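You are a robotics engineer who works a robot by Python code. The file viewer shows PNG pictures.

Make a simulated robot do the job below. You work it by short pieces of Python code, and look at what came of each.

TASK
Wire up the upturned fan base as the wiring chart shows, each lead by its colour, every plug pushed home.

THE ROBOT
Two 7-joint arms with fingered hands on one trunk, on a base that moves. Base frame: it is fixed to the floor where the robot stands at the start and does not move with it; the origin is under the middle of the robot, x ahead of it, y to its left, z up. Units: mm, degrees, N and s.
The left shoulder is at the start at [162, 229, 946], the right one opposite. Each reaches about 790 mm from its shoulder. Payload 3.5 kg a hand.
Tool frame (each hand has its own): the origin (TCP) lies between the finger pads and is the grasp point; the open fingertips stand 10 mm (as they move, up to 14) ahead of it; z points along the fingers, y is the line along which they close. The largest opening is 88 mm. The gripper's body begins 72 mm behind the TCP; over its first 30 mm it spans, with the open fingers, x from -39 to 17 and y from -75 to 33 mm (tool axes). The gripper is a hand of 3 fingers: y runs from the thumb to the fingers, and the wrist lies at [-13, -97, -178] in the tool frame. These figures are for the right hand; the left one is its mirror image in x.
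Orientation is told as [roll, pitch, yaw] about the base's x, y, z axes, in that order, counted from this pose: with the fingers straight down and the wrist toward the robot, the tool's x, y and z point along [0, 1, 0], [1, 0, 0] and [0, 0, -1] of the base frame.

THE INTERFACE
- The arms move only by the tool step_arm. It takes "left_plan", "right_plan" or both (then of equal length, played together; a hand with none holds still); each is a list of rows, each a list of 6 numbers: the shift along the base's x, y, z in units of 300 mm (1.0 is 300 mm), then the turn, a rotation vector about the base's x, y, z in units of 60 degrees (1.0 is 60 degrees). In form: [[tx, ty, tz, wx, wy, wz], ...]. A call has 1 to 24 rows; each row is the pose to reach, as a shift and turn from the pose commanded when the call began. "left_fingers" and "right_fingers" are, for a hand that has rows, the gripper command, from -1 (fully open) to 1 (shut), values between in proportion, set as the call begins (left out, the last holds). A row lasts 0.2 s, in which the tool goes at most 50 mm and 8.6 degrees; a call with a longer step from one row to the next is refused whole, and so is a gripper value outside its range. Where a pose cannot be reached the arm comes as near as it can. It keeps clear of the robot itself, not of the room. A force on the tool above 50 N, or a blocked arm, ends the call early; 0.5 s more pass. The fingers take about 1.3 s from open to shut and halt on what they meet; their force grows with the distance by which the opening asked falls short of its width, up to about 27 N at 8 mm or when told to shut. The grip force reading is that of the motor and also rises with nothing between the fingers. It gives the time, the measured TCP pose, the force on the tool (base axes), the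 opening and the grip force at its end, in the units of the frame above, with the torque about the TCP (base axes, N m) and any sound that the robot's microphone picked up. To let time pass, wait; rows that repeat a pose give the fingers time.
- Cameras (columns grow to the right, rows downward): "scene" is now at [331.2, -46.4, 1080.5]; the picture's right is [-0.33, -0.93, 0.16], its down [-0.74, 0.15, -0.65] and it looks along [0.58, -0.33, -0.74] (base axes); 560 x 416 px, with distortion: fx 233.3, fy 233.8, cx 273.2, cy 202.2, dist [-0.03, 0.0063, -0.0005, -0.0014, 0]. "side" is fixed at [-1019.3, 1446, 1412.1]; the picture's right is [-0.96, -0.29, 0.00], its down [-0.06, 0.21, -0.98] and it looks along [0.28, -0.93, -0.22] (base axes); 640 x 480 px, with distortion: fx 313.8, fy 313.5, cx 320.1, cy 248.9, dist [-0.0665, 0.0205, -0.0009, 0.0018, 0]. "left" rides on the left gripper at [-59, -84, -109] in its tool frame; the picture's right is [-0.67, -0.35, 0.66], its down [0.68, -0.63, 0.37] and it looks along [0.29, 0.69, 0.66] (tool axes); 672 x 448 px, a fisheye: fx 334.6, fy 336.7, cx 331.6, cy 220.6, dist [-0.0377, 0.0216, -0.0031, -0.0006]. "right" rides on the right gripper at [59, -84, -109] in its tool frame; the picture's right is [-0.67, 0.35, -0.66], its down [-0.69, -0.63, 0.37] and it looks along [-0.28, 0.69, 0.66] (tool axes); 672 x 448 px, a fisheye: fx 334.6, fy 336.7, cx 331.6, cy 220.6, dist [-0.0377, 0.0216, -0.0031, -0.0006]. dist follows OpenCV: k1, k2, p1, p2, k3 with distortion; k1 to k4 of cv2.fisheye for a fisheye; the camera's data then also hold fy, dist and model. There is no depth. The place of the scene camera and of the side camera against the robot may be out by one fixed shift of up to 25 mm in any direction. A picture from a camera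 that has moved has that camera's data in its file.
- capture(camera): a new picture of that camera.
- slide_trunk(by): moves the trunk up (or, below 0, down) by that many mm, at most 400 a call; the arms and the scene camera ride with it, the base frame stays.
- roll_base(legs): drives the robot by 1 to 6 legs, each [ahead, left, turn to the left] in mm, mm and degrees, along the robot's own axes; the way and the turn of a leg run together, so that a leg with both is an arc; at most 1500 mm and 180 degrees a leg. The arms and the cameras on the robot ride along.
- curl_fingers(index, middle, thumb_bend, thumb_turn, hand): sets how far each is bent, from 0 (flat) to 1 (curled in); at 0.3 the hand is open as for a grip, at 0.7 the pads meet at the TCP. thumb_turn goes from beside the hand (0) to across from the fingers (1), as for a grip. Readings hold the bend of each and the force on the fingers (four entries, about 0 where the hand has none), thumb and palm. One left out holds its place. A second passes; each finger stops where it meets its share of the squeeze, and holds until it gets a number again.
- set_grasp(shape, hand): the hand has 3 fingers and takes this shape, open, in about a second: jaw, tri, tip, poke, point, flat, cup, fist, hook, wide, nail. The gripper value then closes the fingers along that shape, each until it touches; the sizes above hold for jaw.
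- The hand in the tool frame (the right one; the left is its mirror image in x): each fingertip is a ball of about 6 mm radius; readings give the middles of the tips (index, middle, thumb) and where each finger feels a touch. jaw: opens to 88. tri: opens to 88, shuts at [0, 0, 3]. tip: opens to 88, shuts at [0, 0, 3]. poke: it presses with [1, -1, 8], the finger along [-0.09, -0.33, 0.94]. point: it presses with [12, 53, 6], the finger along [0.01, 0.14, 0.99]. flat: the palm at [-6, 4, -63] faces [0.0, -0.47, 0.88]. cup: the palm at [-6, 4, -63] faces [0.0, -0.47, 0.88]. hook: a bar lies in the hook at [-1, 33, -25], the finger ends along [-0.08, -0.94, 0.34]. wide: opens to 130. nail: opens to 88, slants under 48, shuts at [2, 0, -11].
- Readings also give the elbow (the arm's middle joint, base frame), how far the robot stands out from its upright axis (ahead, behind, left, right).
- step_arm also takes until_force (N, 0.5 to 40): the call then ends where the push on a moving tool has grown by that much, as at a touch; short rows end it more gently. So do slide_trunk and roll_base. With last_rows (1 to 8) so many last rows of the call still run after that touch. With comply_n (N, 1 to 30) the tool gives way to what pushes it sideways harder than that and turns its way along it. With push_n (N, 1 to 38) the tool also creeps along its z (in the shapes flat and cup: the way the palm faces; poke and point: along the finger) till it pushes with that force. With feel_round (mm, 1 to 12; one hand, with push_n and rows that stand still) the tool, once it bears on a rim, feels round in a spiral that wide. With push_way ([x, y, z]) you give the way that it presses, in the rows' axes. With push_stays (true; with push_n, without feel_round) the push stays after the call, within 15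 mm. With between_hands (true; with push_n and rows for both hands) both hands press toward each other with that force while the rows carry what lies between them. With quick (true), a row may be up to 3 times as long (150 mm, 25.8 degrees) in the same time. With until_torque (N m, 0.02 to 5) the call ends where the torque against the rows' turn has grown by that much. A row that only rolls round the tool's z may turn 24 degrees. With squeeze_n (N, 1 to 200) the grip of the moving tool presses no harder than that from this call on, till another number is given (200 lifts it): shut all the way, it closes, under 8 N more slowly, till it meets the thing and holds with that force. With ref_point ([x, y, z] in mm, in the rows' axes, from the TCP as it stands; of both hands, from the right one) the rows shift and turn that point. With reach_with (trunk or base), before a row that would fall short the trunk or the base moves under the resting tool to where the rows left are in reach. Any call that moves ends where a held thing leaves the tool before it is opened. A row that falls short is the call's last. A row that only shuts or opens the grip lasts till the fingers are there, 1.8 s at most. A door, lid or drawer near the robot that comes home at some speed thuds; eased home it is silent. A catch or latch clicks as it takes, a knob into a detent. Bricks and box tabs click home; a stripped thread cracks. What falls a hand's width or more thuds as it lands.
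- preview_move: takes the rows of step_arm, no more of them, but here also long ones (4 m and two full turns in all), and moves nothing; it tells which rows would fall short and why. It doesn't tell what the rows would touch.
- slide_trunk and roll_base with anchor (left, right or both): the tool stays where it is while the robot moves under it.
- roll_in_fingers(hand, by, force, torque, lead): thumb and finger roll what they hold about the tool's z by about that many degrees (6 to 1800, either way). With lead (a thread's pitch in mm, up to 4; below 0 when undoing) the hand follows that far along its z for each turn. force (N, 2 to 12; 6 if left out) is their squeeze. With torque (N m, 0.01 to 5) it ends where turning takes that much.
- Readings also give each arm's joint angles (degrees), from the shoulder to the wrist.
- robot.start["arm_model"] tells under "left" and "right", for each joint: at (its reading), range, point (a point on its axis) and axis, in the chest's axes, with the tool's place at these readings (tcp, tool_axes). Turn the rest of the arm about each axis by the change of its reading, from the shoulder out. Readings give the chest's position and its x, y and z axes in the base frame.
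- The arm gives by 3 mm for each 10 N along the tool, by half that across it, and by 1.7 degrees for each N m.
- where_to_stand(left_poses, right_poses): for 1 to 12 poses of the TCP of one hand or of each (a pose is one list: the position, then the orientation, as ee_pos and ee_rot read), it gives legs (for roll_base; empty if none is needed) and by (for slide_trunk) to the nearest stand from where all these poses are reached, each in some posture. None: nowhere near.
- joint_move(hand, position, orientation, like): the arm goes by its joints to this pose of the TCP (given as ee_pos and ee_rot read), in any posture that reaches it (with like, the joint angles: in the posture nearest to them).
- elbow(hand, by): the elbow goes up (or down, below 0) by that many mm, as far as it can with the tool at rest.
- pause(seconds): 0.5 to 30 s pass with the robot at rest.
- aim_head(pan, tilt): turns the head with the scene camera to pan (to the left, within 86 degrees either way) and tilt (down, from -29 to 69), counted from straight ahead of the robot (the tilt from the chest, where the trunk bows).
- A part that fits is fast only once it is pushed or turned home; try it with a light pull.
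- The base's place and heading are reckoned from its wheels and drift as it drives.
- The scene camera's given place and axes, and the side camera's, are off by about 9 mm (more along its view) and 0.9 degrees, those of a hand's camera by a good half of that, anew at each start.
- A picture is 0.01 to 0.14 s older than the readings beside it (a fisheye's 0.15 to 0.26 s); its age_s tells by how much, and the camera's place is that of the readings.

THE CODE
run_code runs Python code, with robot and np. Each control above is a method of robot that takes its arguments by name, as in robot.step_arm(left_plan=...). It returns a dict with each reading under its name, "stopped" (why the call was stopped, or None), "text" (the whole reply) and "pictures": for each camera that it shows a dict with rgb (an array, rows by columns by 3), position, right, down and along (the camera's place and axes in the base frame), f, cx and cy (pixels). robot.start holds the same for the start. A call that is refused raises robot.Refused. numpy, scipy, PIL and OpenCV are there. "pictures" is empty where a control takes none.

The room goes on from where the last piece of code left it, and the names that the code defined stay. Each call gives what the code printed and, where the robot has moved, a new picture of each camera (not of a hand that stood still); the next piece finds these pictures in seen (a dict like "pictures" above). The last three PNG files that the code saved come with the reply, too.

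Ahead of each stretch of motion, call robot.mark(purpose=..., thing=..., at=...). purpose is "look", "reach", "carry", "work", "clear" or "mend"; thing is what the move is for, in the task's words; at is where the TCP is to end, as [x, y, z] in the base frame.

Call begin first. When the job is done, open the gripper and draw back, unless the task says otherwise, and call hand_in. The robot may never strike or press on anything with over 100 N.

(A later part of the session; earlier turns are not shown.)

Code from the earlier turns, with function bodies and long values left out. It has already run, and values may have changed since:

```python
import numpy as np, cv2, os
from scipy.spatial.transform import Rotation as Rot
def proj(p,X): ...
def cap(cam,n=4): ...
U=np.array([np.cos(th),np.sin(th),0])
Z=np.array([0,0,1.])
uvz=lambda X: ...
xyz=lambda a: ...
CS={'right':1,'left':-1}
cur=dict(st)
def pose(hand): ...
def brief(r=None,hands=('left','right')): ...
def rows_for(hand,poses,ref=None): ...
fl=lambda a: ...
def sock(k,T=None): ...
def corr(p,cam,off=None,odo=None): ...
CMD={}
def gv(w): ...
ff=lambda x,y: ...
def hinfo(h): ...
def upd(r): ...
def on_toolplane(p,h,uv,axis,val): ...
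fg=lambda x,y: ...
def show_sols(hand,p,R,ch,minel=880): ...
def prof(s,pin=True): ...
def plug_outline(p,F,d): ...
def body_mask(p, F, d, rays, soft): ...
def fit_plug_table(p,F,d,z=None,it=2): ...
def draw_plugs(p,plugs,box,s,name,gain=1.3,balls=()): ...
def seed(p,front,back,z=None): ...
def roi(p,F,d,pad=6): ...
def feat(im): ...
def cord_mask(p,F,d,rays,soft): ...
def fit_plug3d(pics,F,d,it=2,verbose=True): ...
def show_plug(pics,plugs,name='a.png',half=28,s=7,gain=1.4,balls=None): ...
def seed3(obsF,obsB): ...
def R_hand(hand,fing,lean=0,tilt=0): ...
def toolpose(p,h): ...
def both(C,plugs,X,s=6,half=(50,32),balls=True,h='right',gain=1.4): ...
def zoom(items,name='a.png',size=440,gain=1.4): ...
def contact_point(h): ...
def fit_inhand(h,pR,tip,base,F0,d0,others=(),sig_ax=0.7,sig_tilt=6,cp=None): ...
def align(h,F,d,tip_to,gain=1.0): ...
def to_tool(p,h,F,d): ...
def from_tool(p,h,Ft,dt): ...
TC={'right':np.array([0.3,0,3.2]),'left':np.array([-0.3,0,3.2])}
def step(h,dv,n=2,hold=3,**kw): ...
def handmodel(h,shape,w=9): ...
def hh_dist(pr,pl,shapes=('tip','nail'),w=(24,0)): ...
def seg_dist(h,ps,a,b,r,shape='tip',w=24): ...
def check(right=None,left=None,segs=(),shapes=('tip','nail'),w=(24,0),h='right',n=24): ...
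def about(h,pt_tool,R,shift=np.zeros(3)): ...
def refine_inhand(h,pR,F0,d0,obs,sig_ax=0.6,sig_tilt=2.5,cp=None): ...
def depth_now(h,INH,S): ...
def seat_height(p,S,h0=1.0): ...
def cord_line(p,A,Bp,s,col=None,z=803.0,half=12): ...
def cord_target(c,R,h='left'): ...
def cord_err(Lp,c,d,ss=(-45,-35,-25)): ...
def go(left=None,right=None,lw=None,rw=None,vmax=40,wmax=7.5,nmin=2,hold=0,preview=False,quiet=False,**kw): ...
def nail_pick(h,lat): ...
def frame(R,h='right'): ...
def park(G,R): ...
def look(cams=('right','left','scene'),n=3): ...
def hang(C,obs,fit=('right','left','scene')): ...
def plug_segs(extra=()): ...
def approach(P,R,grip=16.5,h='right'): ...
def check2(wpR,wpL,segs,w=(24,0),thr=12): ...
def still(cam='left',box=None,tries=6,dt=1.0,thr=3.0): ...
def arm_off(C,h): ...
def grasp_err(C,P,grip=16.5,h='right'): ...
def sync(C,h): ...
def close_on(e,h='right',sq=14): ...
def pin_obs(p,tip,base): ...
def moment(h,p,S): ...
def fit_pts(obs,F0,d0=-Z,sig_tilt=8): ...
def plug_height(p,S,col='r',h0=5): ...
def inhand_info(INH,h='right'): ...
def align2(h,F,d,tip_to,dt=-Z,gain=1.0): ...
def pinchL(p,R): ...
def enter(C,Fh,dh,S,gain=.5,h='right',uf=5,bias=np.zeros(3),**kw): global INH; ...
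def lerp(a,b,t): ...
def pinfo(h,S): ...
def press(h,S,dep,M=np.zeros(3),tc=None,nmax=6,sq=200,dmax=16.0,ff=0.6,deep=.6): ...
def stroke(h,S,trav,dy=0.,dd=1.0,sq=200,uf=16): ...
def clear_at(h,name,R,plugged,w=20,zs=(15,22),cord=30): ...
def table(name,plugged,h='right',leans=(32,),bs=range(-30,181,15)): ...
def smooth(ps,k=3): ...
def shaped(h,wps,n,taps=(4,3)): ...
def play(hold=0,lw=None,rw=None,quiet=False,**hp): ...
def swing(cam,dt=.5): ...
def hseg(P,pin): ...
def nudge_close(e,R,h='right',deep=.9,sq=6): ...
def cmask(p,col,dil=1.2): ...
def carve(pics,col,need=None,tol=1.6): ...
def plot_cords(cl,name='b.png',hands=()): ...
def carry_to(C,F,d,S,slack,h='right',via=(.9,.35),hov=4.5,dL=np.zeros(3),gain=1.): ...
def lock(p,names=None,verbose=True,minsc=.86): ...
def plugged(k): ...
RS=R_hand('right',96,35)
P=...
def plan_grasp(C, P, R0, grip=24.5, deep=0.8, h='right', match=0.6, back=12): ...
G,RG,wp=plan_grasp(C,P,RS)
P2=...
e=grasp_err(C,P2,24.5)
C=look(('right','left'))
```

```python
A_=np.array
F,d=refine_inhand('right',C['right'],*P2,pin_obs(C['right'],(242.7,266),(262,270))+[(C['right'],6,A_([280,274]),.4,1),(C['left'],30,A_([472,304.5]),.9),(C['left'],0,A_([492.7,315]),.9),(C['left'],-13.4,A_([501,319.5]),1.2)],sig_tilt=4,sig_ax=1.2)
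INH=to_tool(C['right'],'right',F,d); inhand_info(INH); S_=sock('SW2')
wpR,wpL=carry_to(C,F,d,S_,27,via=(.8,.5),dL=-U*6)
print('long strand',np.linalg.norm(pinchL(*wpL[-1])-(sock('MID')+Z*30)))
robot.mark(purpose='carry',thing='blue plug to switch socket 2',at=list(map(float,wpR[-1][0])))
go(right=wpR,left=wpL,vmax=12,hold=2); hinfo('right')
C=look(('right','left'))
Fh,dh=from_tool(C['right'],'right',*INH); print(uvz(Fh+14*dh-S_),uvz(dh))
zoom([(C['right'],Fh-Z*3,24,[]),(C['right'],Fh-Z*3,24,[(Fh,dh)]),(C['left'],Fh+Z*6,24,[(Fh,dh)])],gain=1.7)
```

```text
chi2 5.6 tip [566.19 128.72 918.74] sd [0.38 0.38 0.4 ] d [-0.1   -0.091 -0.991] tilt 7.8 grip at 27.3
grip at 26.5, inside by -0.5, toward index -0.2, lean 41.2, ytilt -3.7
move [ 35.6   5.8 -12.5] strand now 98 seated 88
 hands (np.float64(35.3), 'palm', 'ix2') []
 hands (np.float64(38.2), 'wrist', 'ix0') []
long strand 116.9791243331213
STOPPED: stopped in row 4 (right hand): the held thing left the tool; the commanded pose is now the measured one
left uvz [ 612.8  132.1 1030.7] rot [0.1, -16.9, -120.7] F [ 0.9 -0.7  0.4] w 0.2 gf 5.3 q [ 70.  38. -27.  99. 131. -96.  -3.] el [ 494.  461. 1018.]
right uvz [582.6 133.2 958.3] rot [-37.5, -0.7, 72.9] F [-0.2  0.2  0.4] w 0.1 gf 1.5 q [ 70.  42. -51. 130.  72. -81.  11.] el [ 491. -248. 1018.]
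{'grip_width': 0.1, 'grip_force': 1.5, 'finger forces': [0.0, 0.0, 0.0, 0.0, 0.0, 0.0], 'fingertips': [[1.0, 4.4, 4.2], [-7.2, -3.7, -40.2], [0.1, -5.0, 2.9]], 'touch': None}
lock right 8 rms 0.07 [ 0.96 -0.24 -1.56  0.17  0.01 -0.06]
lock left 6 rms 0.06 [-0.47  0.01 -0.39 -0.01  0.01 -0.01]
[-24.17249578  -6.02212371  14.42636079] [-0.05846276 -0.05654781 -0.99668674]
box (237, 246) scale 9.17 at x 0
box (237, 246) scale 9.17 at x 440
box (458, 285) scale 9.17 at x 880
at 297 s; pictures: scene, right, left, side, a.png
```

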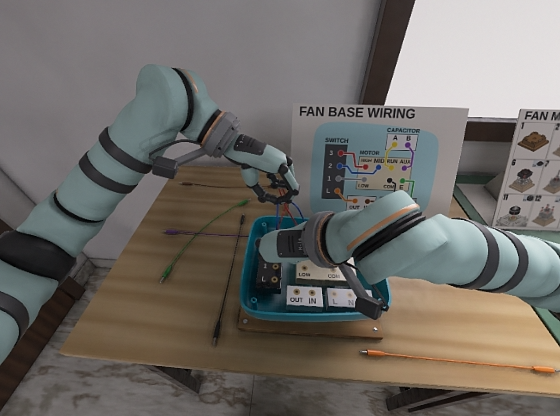

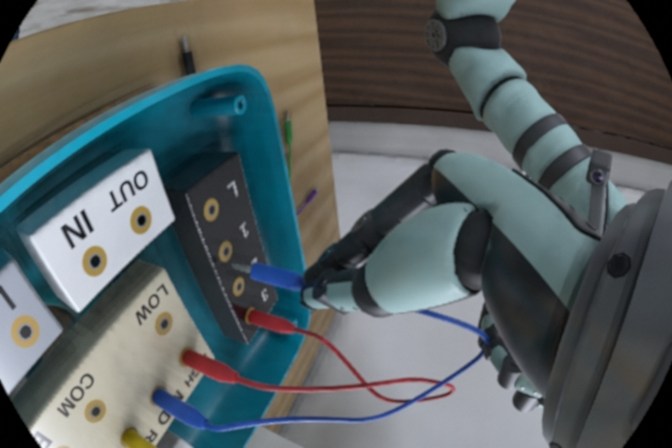

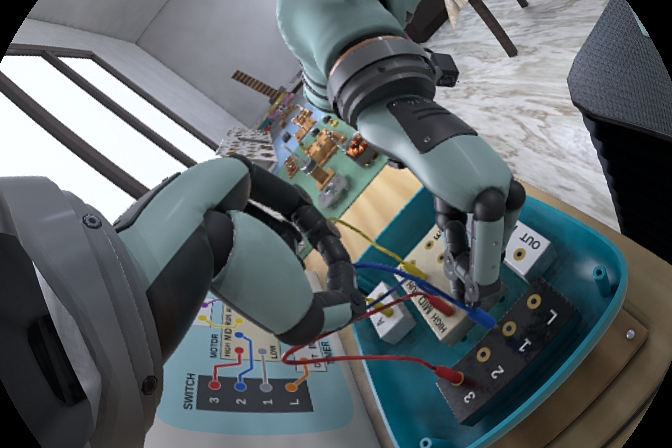

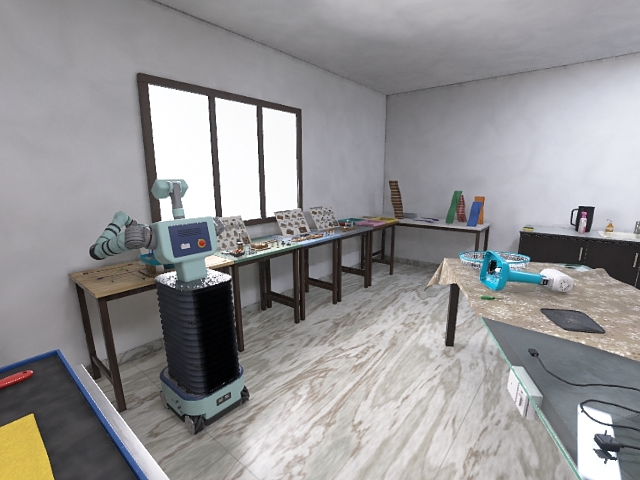

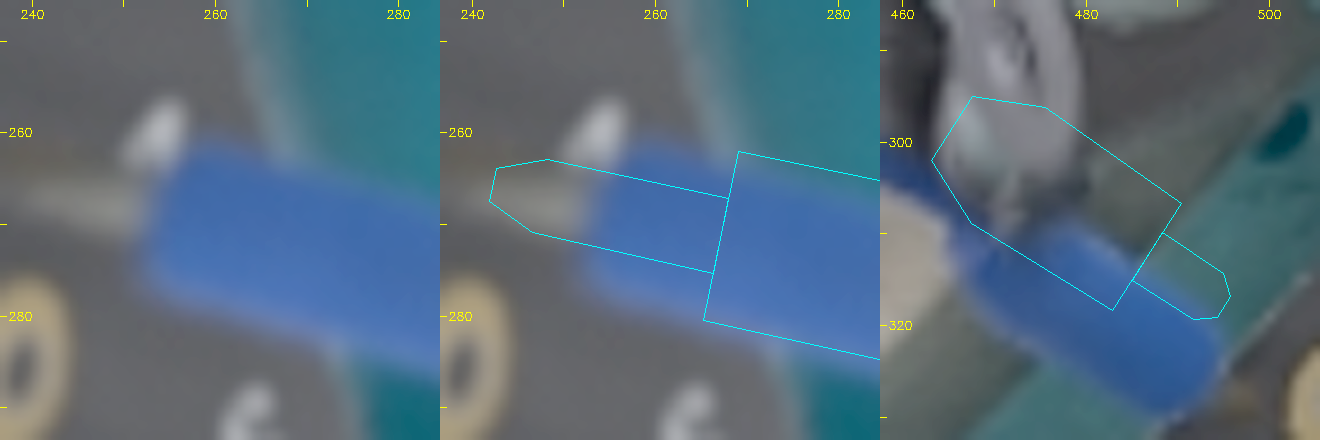

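```python
pL,RLc=pose('left'); pR,RRc=pose('right')
Pp=(P2[0]+(pL+Z*15-xyz([600,129,1042.8])),P2[1])
C=look(('right',)); G,RG,wp=plan_grasp(C,Pp,RS,grip=17,deep=.6)
robot.mark(purpose='mend',thing='second blue plug, slipped from the neck grip',at=list(map(float,wp[-1][0])))
CMD['left']=(pL,RLc)
play(left=shaped('left',[(pL+Z*15,RLc)],3,(3,)),right=shaped('right',[wp[-1]],3,(3,)),rw=22,hold=4)
C=look(('right','left'))
both(C,[Pp],G-Z*3,half=(50,35))
```

```text
lock right 8 rms 0.08 [-0.08  0.98 -0.92  0.06  0.07  0.07]
in-hand lean 41.5 ytilt -0.3
left 9 max step 5 mm 0.0 deg
right 9 max step 1 mm 0.9 deg
left uvz [ 613.   131.5 1046.5] rot [0.0, -16.9, -120.7] F [-0.9  0.1 -0.1] w 0.2 gf 5.1 q [ 72.  39. -27.  99. 132. -97.  -2.] el [ 497.  460. 1030.]
right uvz [581.4 135.8 955.2] rot [-35.3, 0.1, 73.0] F [-0.4 -0.2 -0.2] w 19.9 gf 0.0 q [ 72.  41. -52. 129.  75. -81.  12.] el [ 493. -243. 1025.]
lock right 8 rms 0.08 [ 0.12  0.48 -0.88  0.01  0.11  0.06]
lock left 4 rms 0.04 [-0.13 -0.73 -0.96  0.05  0.03  0.02]
at 300 s; pictures: scene, right, left, side, a.png
```

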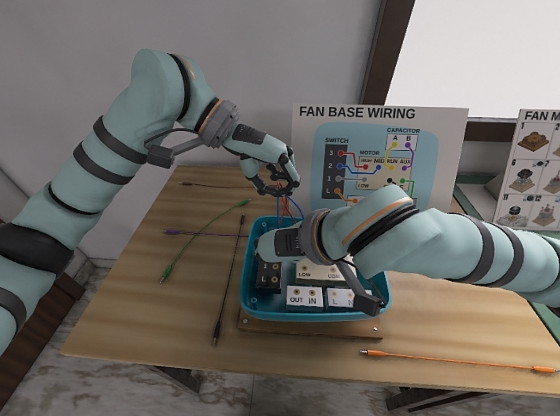

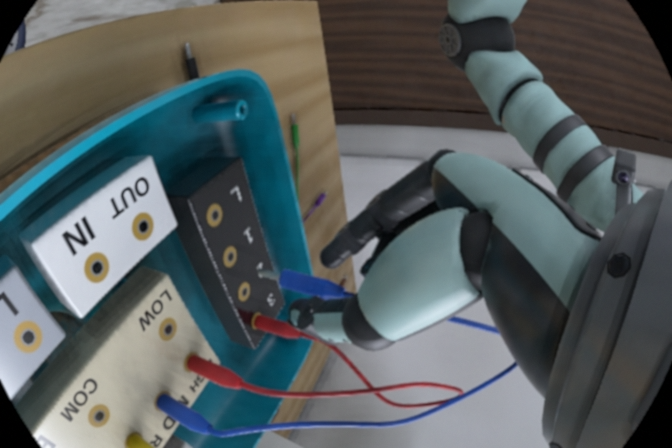

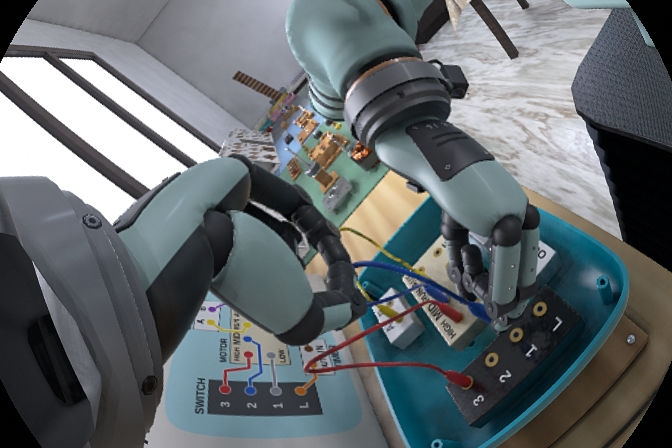

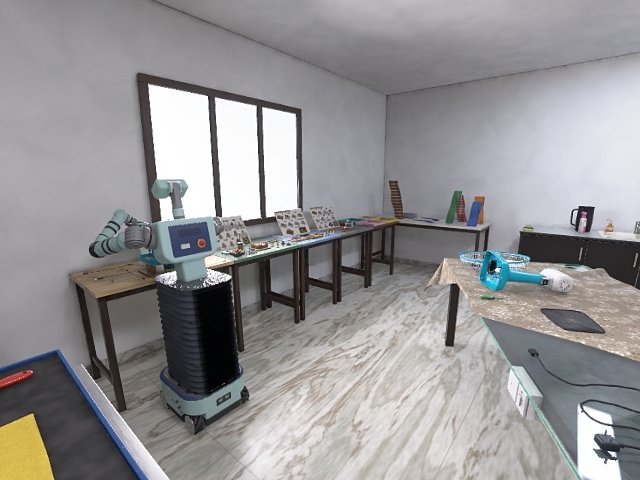

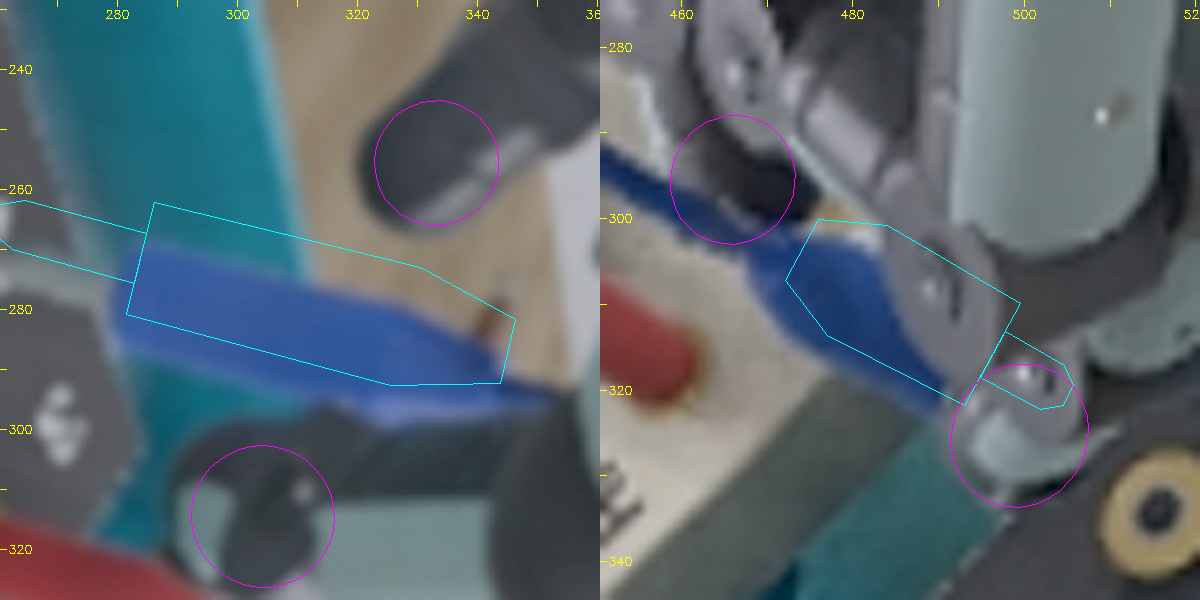

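```python
P2=fit_pts([(C['left'],30,(470.7,306),.7),(C['left'],15,(481,313),.6,1),(C['right'],30,(343.5,293),.8),(C['right'],2,(286,278.3),.4,1),(C['right'],20,(322,288.7),.4,1),(C['right'],0,(282.3,277.3),.8)],*Pp,sig_tilt=2)
e=grasp_err(C,P2,17)
nudge_close(e,RG,deep=.8)
C=look(('right','left'))
zoom([(C['right'],np.array([282,275]),36,[P2]),(C['left'],np.array([482,312]),26,[P2])],size=600,gain=1.6)
```

```text
chi2 4.9 F [583.1 134.4 935.7] d [-0.106 -0.011 -0.994]
err lean -2.0 fingers -1.9 up -1.5 tips [-0.2 -0.9  3. ]
{'grip_width': 5.8, 'grip_force': 3.8, 'finger forces': [5.2, 0.1, 0.0, 0.0, 5.6, 0.1], 'fingertips': [[1.1, 6.4, 3.3], [-6.8, -3.3, -44.3], [0.0, -8.7, 2.4]], 'touch': [[1.9, 3.7, 2.4], None, [1.0, -4.3, 1.8]]}
lock right 8 rms 0.08 [ 1.62 -0.17 -0.49  0.13  0.06  0.08]
lock left 4 rms 0.04 [-0.07 -0.69 -1.04  0.05  0.03  0.01]
box (246, 239) scale 8.33 at x 0
box (456, 286) scale 11.54 at x 600
at 302 s; pictures: scene, right, side, a.png
```

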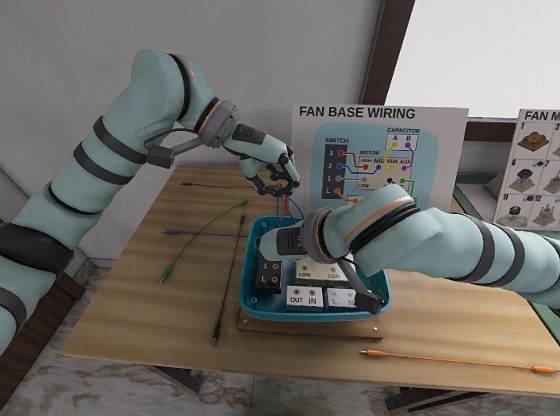

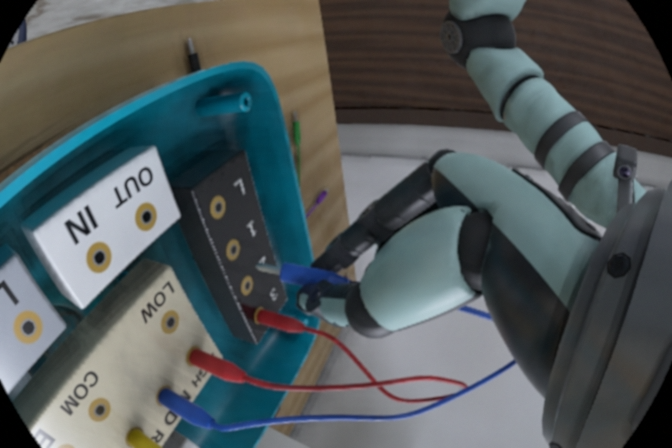

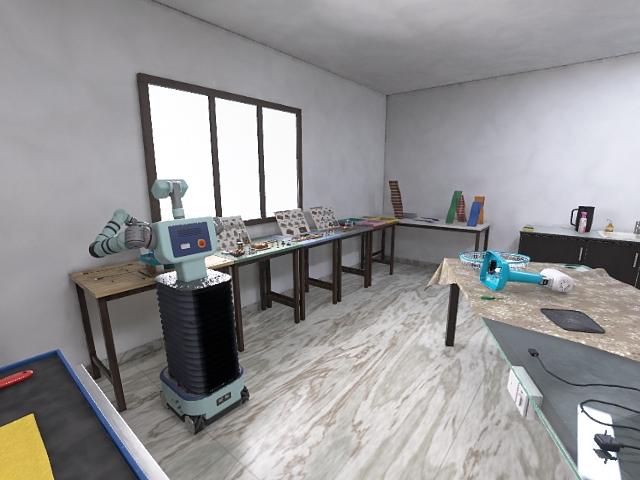

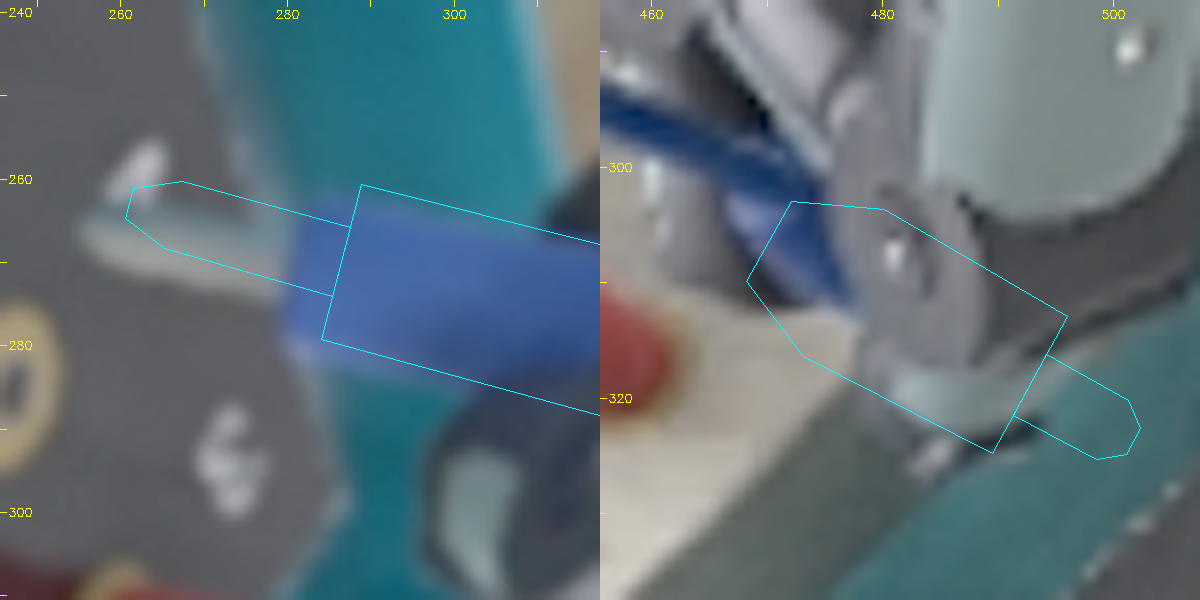

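```python
F,d=refine_inhand('right',C['right'],*P2,pin_obs(C['right'],(255.2,266),(277,270.3))+[(C['right'],4,A_([292,274]),.4,1),(C['left'],30,A_([470,302]),1.0)],sig_tilt=4,sig_ax=1.2)
INH=to_tool(C['right'],'right',F,d); inhand_info(INH)
wpR,wpL=carry_to(C,F,d,S_,27,via=(.8,.5),dL=-U*6)
robot.mark(purpose='carry',thing='blue plug to switch socket 2',at=list(map(float,wpR[-1][0])))
go(right=wpR,left=wpL,vmax=12,hold=2); hinfo('right')
C=look(('right','left'))
Fh,dh=from_tool(C['right'],'right',*INH); print(uvz(Fh+14*dh-S_),uvz(dh))
zoom([(C['right'],Fh-Z*3,24,[]),(C['right'],Fh-Z*3,24,[(Fh,dh)]),(C['left'],Fh+Z*6,24,[(Fh,dh)])],gain=1.7)
```

```text
chi2 14.4 tip [579.95 130.29 921.1 ] sd [0.98 0.98 0.86] d [-0.109 -0.061 -0.992] tilt 7.1 grip at 18.0
grip at 17.9, inside by 2.6, toward index -1.5, lean 42.0, ytilt -2.7
move [ 22.5   6.1 -14.6] strand now 95 seated 86
 hands (np.float64(36.3), 'palm', 'ix2') []
 hands (np.float64(38.7), 'wrist', 'ix0') [('SW3', 13.0, 'th2')]
left uvz [ 629.5  139.  1003.3] rot [0.1, -16.9, -120.7] F [0.7 0.7 0.7] w 0.2 gf 5.0 q [ 67.  37. -27.  96. 130. -96.  -8.] el [ 490.  461. 1004.]
right uvz [607.5 138.7 939.2] rot [-42.0, -2.8, 73.0] F [-0.4  0.5  0.8] w 3.9 gf 3.2 q [ 65.  40. -51. 126.  62. -74.   4.] el [ 480. -249.  992.]
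{'grip_width': 3.9, 'grip_force': 3.2, 'finger forces': [2.5, 0.0, 0.0, 0.0, 2.8, 0.1], 'fingertips': [[1.3, 7.0, 4.5], [-6.8, -3.3, -44.3], [0.9, -9.9, 1.4]], 'touch': [[1.4, 3.6, 2.7], None, [0.6, -4.6, 0.8]]}
lock right 6 rms 0.08 [ 0.48  0.16 -1.84  0.07  0.03  0.  ]
lock left 3 rms 0.02 [-0.96 -0.34 -0.23  0.02 -0.02 -0.01]
[ 0.18001586 -0.09076621  3.97611987] [-0.00283601  0.0011021  -0.99999537]
box (251, 246) scale 9.17 at x 0
box (251, 246) scale 9.17 at x 440
box (438, 284) scale 9.17 at x 880
at 304 s; pictures: scene, right, left, side, a.png
```

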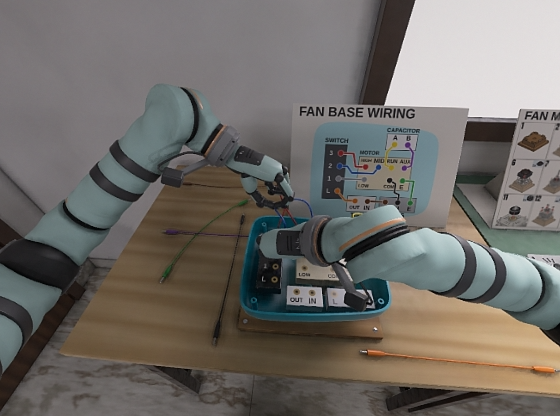

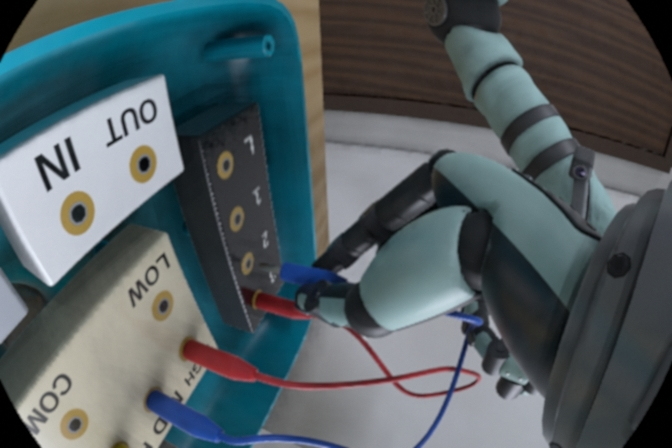

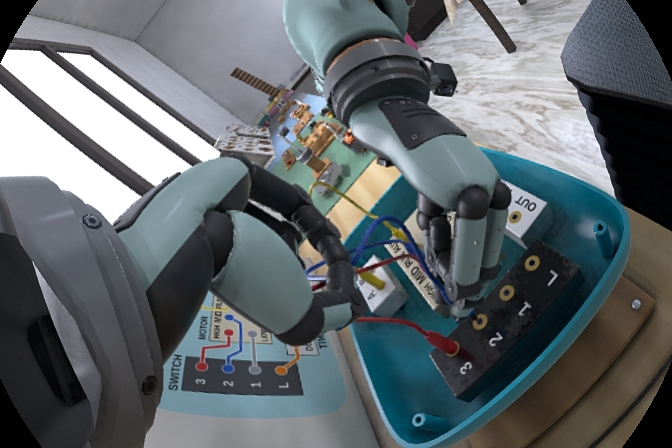

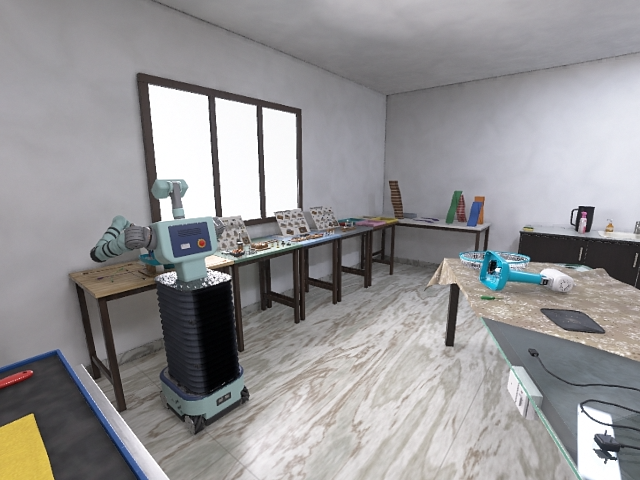

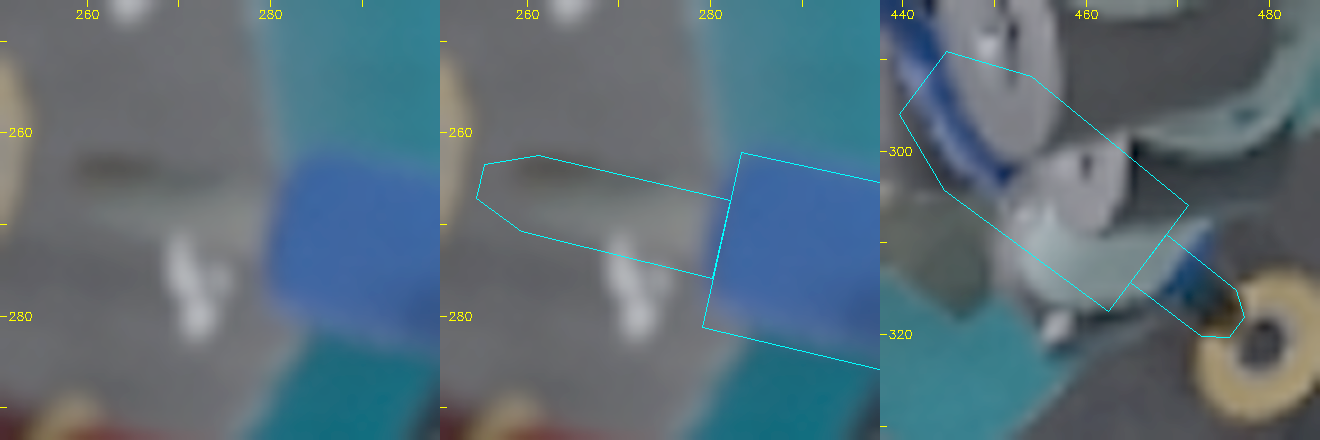

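```python
C=look(('right','left'),n=8)
zoom([(C['right'],np.array([266,268]),22,[]),(C['left'],np.array([474,316]),12,[])],size=660,gain=2.2)
print(proj(C['right'],S_),proj(C['left'],S_),proj(C['left'],S_+Z*4),proj(C['left'],S_+Z*18))
```

```text
lock right 6 rms 0.08 [ 0.49  0.15 -1.84  0.07  0.02 -0.01]
lock left 3 rms 0.02 [-0.94 -0.34 -0.18  0.02 -0.02 -0.  ]
box (244, 246) scale 15.0 at x 0
box (462, 304) scale 27.5 at x 660
[247.80535026 263.13268493] [479.28503094 321.16415814] [476.72214977 319.13389963] [467.11815587 311.53571292]
at 304 s; pictures: a.png
```

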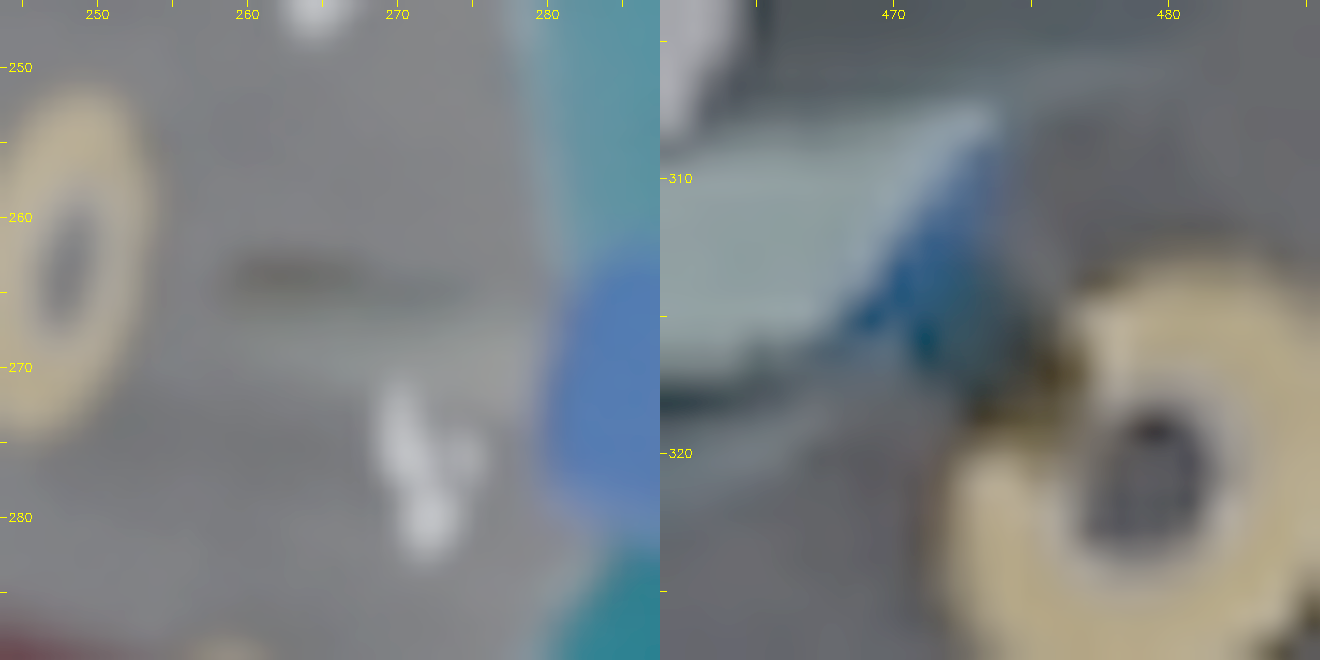

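```python
Fh,dh=refine_inhand('right',C['right'],Fh,dh,[(C['right'],-13.6,A_([258,266]),.7),(C['right'],-3,A_([277,269.5]),.5,1),(C['right'],3,A_([290,272.8]),.4,1),(C['right'],0,A_([283.7,271.4]),.9),(C['left'],-13.5,A_([476,318.2]),.6),(C['left'],-6,A_([472,314.6]),.6,1)],sig_tilt=3,sig_ax=1.2)
print(uvz(Fh+14*dh-S_)); inhand_info(to_tool(C['right'],'right',Fh,dh))
def enter(C,Fh,dh,S,gain=.5,h='right',uf=5,bias=np.zeros(3),deep=9,**kw):
    global INH
    INH=to_tool(C[h],h,Fh,dh); sync(C,h); pt,Rt=align(h,Fh,dh,S+bias,gain); z0=min((Fh+14*dh-S)[2],2.8)
    zs=[z0+.5,z0,0.3,-2,-4.5,-7,-deep,-deep]
    rows=rows_for(h,[(pt+Z*z,Rt) for z in zs],CMD[h])
    r=upd(robot.step_arm(**{h+'_plan':rows},until_force=uf,**kw)); CMD.pop(h,None); cur.pop(h+'_mean force',None); brief(r,[h]); hinfo(h)
    return pinfo(h,S)
robot.mark(purpose='work',thing='blue plug into switch socket 2',at=list(map(float,pose('right')[0]-Z*19)))
p,dep,M,ph,tc=enter(C,Fh,dh,S_,uf=4.5)
zoom([(p,S_+Z*10,30,[]),(p,S_+Z*10,30,[from_tool(p,'right',*INH)])],gain=1.8)
```

```text
chi2 8.2 tip [605.88 138.54 906.79] sd [0.26 0.29 0.27] d [-0.032 -0.021 -0.999] tilt 2.2 grip at 16.4
[-0.27535751  0.05334262  5.17560099]
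grip at 16.8, inside by 2.0, toward index -0.7, lean 43.8, ytilt -3.8
right uvz [607.2 139.  924.5] rot [-42.9, -3.3, 73.1] F [ 2.1 -0.8  2.9] w 2.4 gf 5.9 q [ 62.  40. -52. 126.  58. -72.   2.] el [ 469. -251.  978.]
{'grip_width': 2.4, 'grip_force': 5.9, 'finger forces': [4.6, 0.0, 0.0, 0.0, 4.6, 0.0], 'fingertips': [[1.1, 5.8, 2.5], [-7.1, -3.1, -46.5], [-0.8, -7.4, 2.1]], 'touch': [[2.4, 2.8, 1.2], None, [1.0, -3.2, -0.2]]}
   depth 9.4 ph 8.7 TC deep 2.8 y 1.5 | tips deep 2.3 y 0.7 z 22.1 dz 0.8 | F deep 2.0 y -1.0 | M deep 36 y -46
box (264, 244) scale 7.33 at x 0
box (264, 244) scale 7.33 at x 440
at 306 s; pictures: scene, right, side, a.png
```

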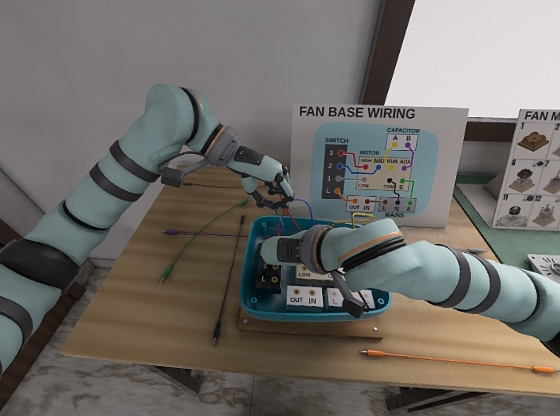

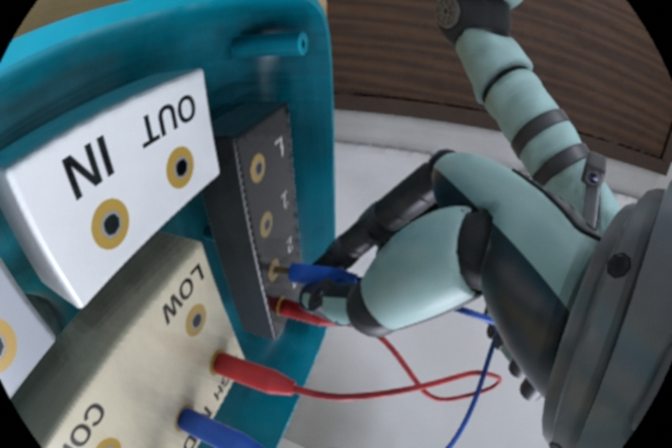

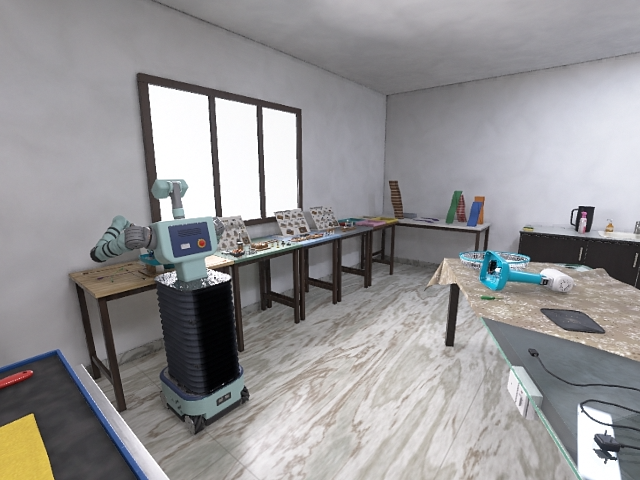

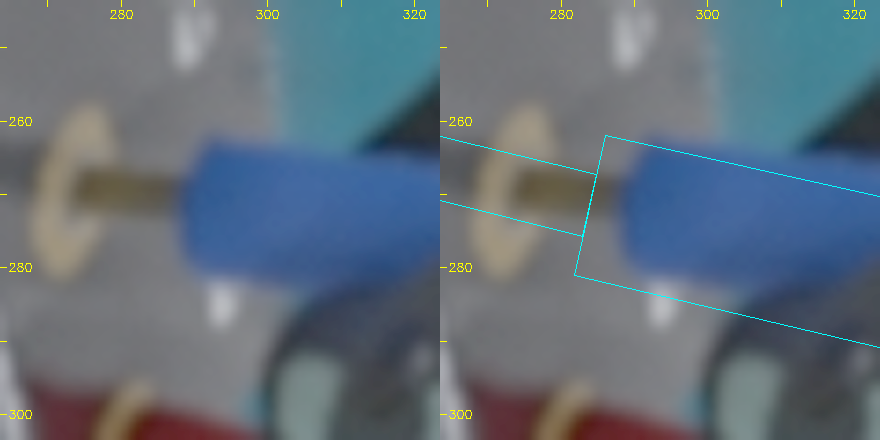

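```python
def to_neck(h,S,ph,tc,s=25.,w=15,lean_to=None,off=None):
    p0,R0=pose(h); hl,y=frame(R0,h); f=np.array(cur[h+'_force'],float); R=R0
    if lean_to is not None:
        le=np.degrees(np.arcsin(np.linalg.norm(R0[:2,2]-y[:2]*(R0[:,2]@y)))); R=Rot.from_rotvec(np.cross(Z,hl)*np.radians(lean_to-le)).as_matrix()@R0
    want=Z*(ph+s)-hl*.9+y*.6+(0 if off is None else off); dv=want-tc+f*.3+R0@TC[h]-R@TC[h]
    ps=[lerp((p0,R0),(p0+dv,R),t) for t in (.05,.25,.65,1,1,1)]
    r=upd(robot.step_arm(**{h+'_plan':rows_for(h,ps,(p0,R0)),h+'_fingers':gv(w)},squeeze_n=6)); CMD.pop(h,None); brief(r,[h])
    C=look((h,'left' if h=='right' else 'right')); grasp_err(C,(S+Z*ph,-Z),s,h); return C
robot.mark(purpose='work',thing='blue plug into switch socket 2',at=list(map(float,pose('right')[0]-Z*0)))
C=to_neck('right',S_,8.7,tc,lean_to=37,off=frame(pose('right')[1])[0]*1.5)
zoom([(C['right'],S_+Z*20,42,[(S_+Z*8.7,-Z)]),(C['left'],S_+Z*22,28,[(S_+Z*8.7,-Z)])],size=650,gain=1.7)
```

```text
right uvz [604.6 138.  938.2] rot [-36.8, -3.0, 72.8] F [-0.1 -0.4  0.1] w 16.3 gf 0.0 q [ 67.  41. -51. 125.  69. -74.   5.] el [ 483. -247. 1003.]
lock right 6 rms 0.11 [ 0.71 -0.57 -1.14  0.03  0.04  0.04]
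lock left 3 rms 0.02 [-0.56  0.27 -0.38 -0.   -0.01 -0.  ]
err lean -1.1 fingers -0.7 up -0.8 tips [-0.1 -0.3  2.8]
box (248, 236) scale 7.74 at x 0
box (435, 280) scale 11.61 at x 650
at 307 s; pictures: scene, right, side, a.png
```

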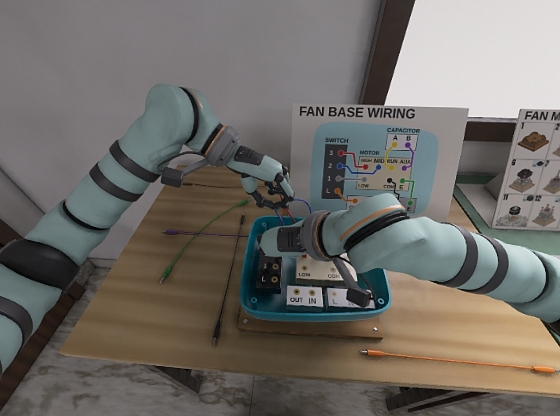

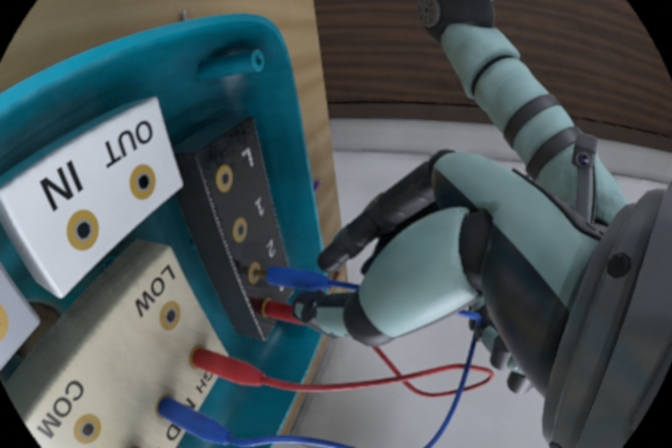

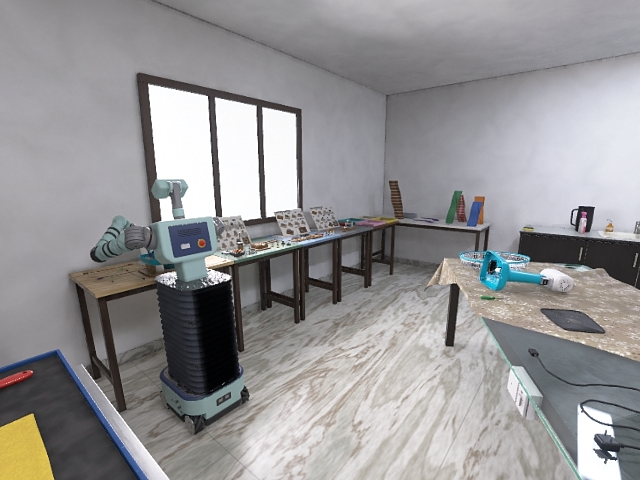

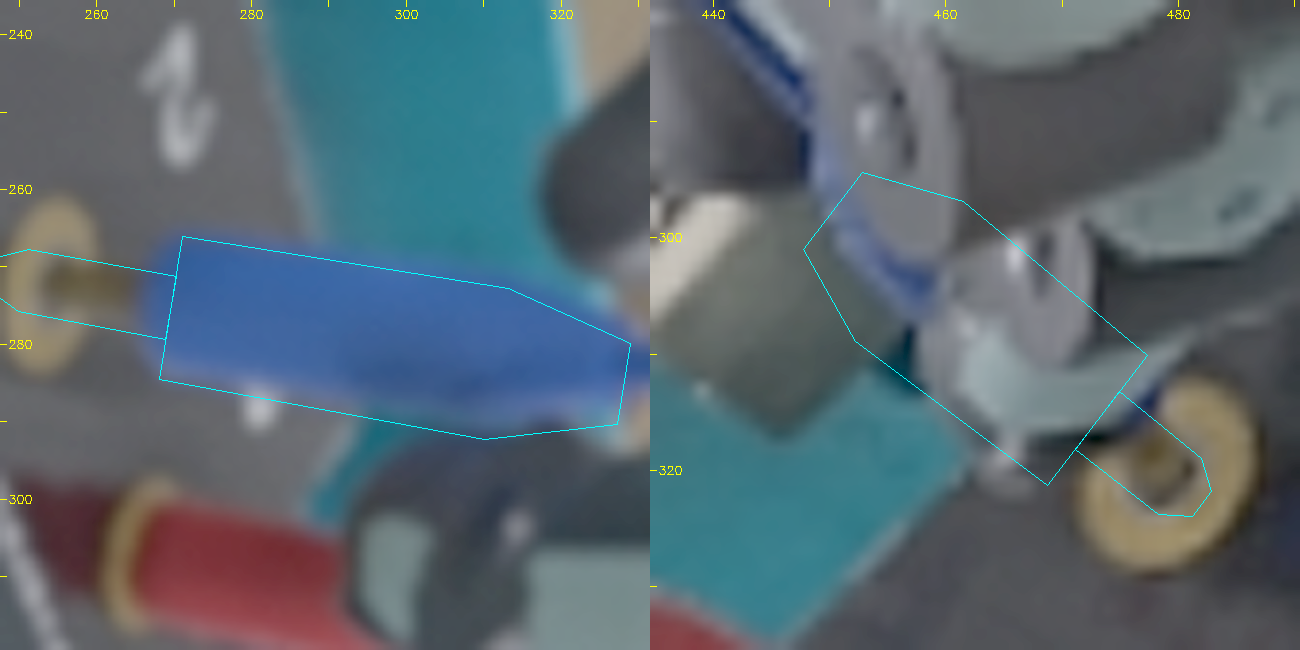

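```python
def stroke(h,S,trav,dy=0.,dd=1.0,sq=17,uf=14,early=0.):
    hl,y=frame(pose(h)[1],h); n=max(3,int(np.ceil(trav/3.6)))
    rows=[fl(np.r_[(-Z*trav*t-hl*(dd*t+early*min(1,t*3))+y*dy*min(1,t*2))/300,0,0,0]) for t in np.arange(1,n+1)/n]; rows.append(rows[-1])
    r=upd(robot.step_arm(**{h+'_plan':rows},squeeze_n=sq,until_force=uf)); CMD.pop(h,None); cur.pop(h+'_mean force',None)
    print((r['stopped'] or '')[:40],uvz(pose(h)[0]).round(1),'F',uvz(cur[h+'_force']).round(1),cur[h+'_finger forces'],cur.get(h+'_touch'),cur['time_s'])
    return pinfo(h,S)
r=upd(robot.step_arm(right_plan=[[0]*6]*2,right_fingers=1,squeeze_n=6)); hinfo('right')
p=lock(corr(cap('right',2),'right'),verbose=False); ph=plug_height(p,S_,h0=9); print(ph); INH=to_tool(p,'right',S_+Z*(ph-.4),-Z); inhand_info(INH)
p,dep,M,ph,tc=stroke('right',S_,ph+6.5,dy=-.3,dd=.5,early=1.9,uf=13)
zoom([(p,S_+Z*12,36,[]),(p,S_+Z*12,36,[(S_,-Z)])],gain=1.7)
```

```text
{'grip_width': 2.5, 'grip_force': 6.1, 'finger forces': [5.9, 0.0, 0.0, 0.1, 5.9, 0.0], 'fingertips': [[0.6, 6.9, 4.1], [-8.3, -3.2, -44.3], [0.2, -9.9, 1.3]], 'touch': [[0.7, 3.0, 3.7], None, [0.8, -4.1, 1.9]]}
9.2
grip at 26.3, inside by -1.1, toward index -0.6, lean 36.9, ytilt -3.1
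 [605.1 137.6 925.8] F [ 0.8  2.8 11.3] [19.2, 0.0, 0.1, 0.1, 15.3, 0.1] [[1.8, 3.9, 4.2], None, [-1.4, -3.5, 2.0]] 310.0
   depth 17.2 ph 0.9 TC deep 1.4 y 1.4 | tips deep 1.8 y 1.2 z 25.0 dz 2.5 | F deep 1.0 y 2.7 | M deep 71 y 16
box (259, 241) scale 6.11 at x 0
box (259, 241) scale 6.11 at x 440
at 310 s; pictures: scene, right, side, a.png
```

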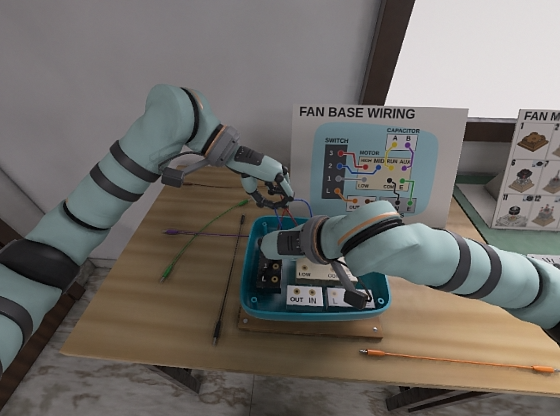

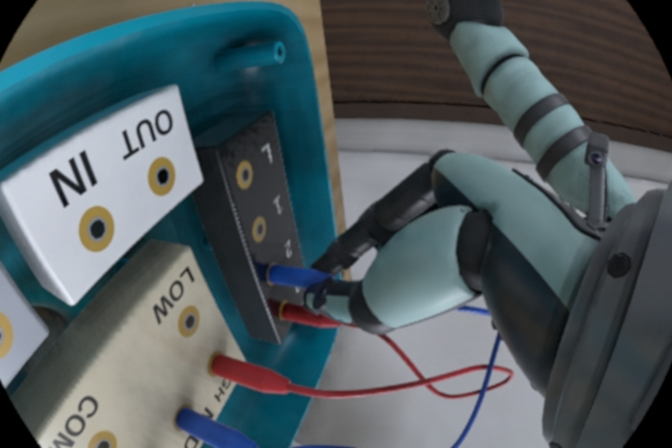

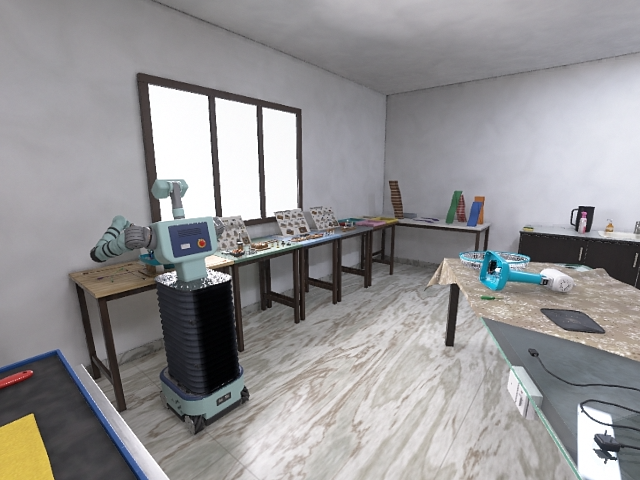

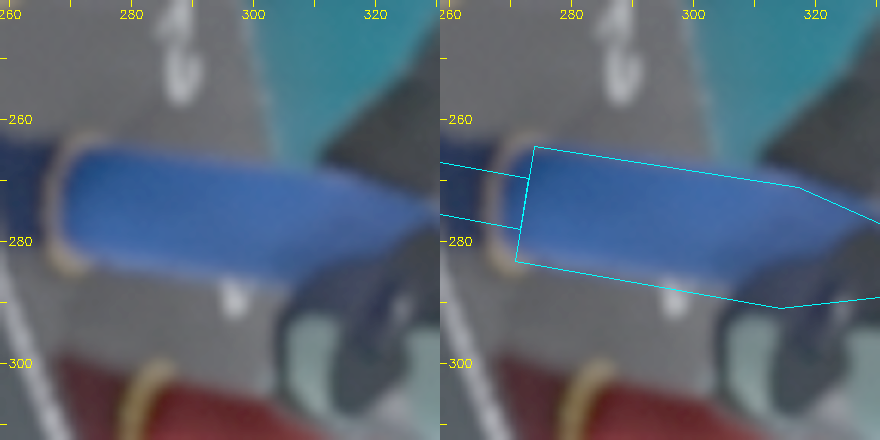

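```python
p,dep,M,ph,tc=stroke('right',S_,2.5,dy=-.3,dd=0,uf=4.5)
p=lock(corr(cap('right',8),'right'),verbose=False)
print([(k,plug_height(p,sock(k),h0=3)) for k in ('SW2','SW3','HIGH','MID')])
zoom([(p,sock(k)+Z*3,17,[]) for k in ('SW2','SW3','HIGH','MID')],size=400,gain=1.7)
```

```text
[605.8 138.1 924.2] F [ 2.4  1.8 12.9] [17.6, 0.0, 0.0, 0.0, 15.3, 0.1] [[1.6, 4.0, 3.4], None, [-2.3, -2.7, 0.6]] 311.2
   depth 19.1 ph 0.8 TC deep 1.4 y 0.8 | tips deep 2.0 y 1.7 z 22.6 dz 3.2 | F deep 2.6 y 1.5 | M deep 84 y -26
[('SW2', np.float64(0.7)), ('SW3', np.float64(2.3)), ('HIGH', np.float64(1.2)), ('MID', np.float64(0.5))]
box (265, 257) scale 11.76 at x 0
box (275, 293) scale 11.76 at x 400
box (210, 349) scale 11.76 at x 800
box (177, 404) scale 11.76 at x 1200
at 311 s; pictures: scene, side, a.png
```

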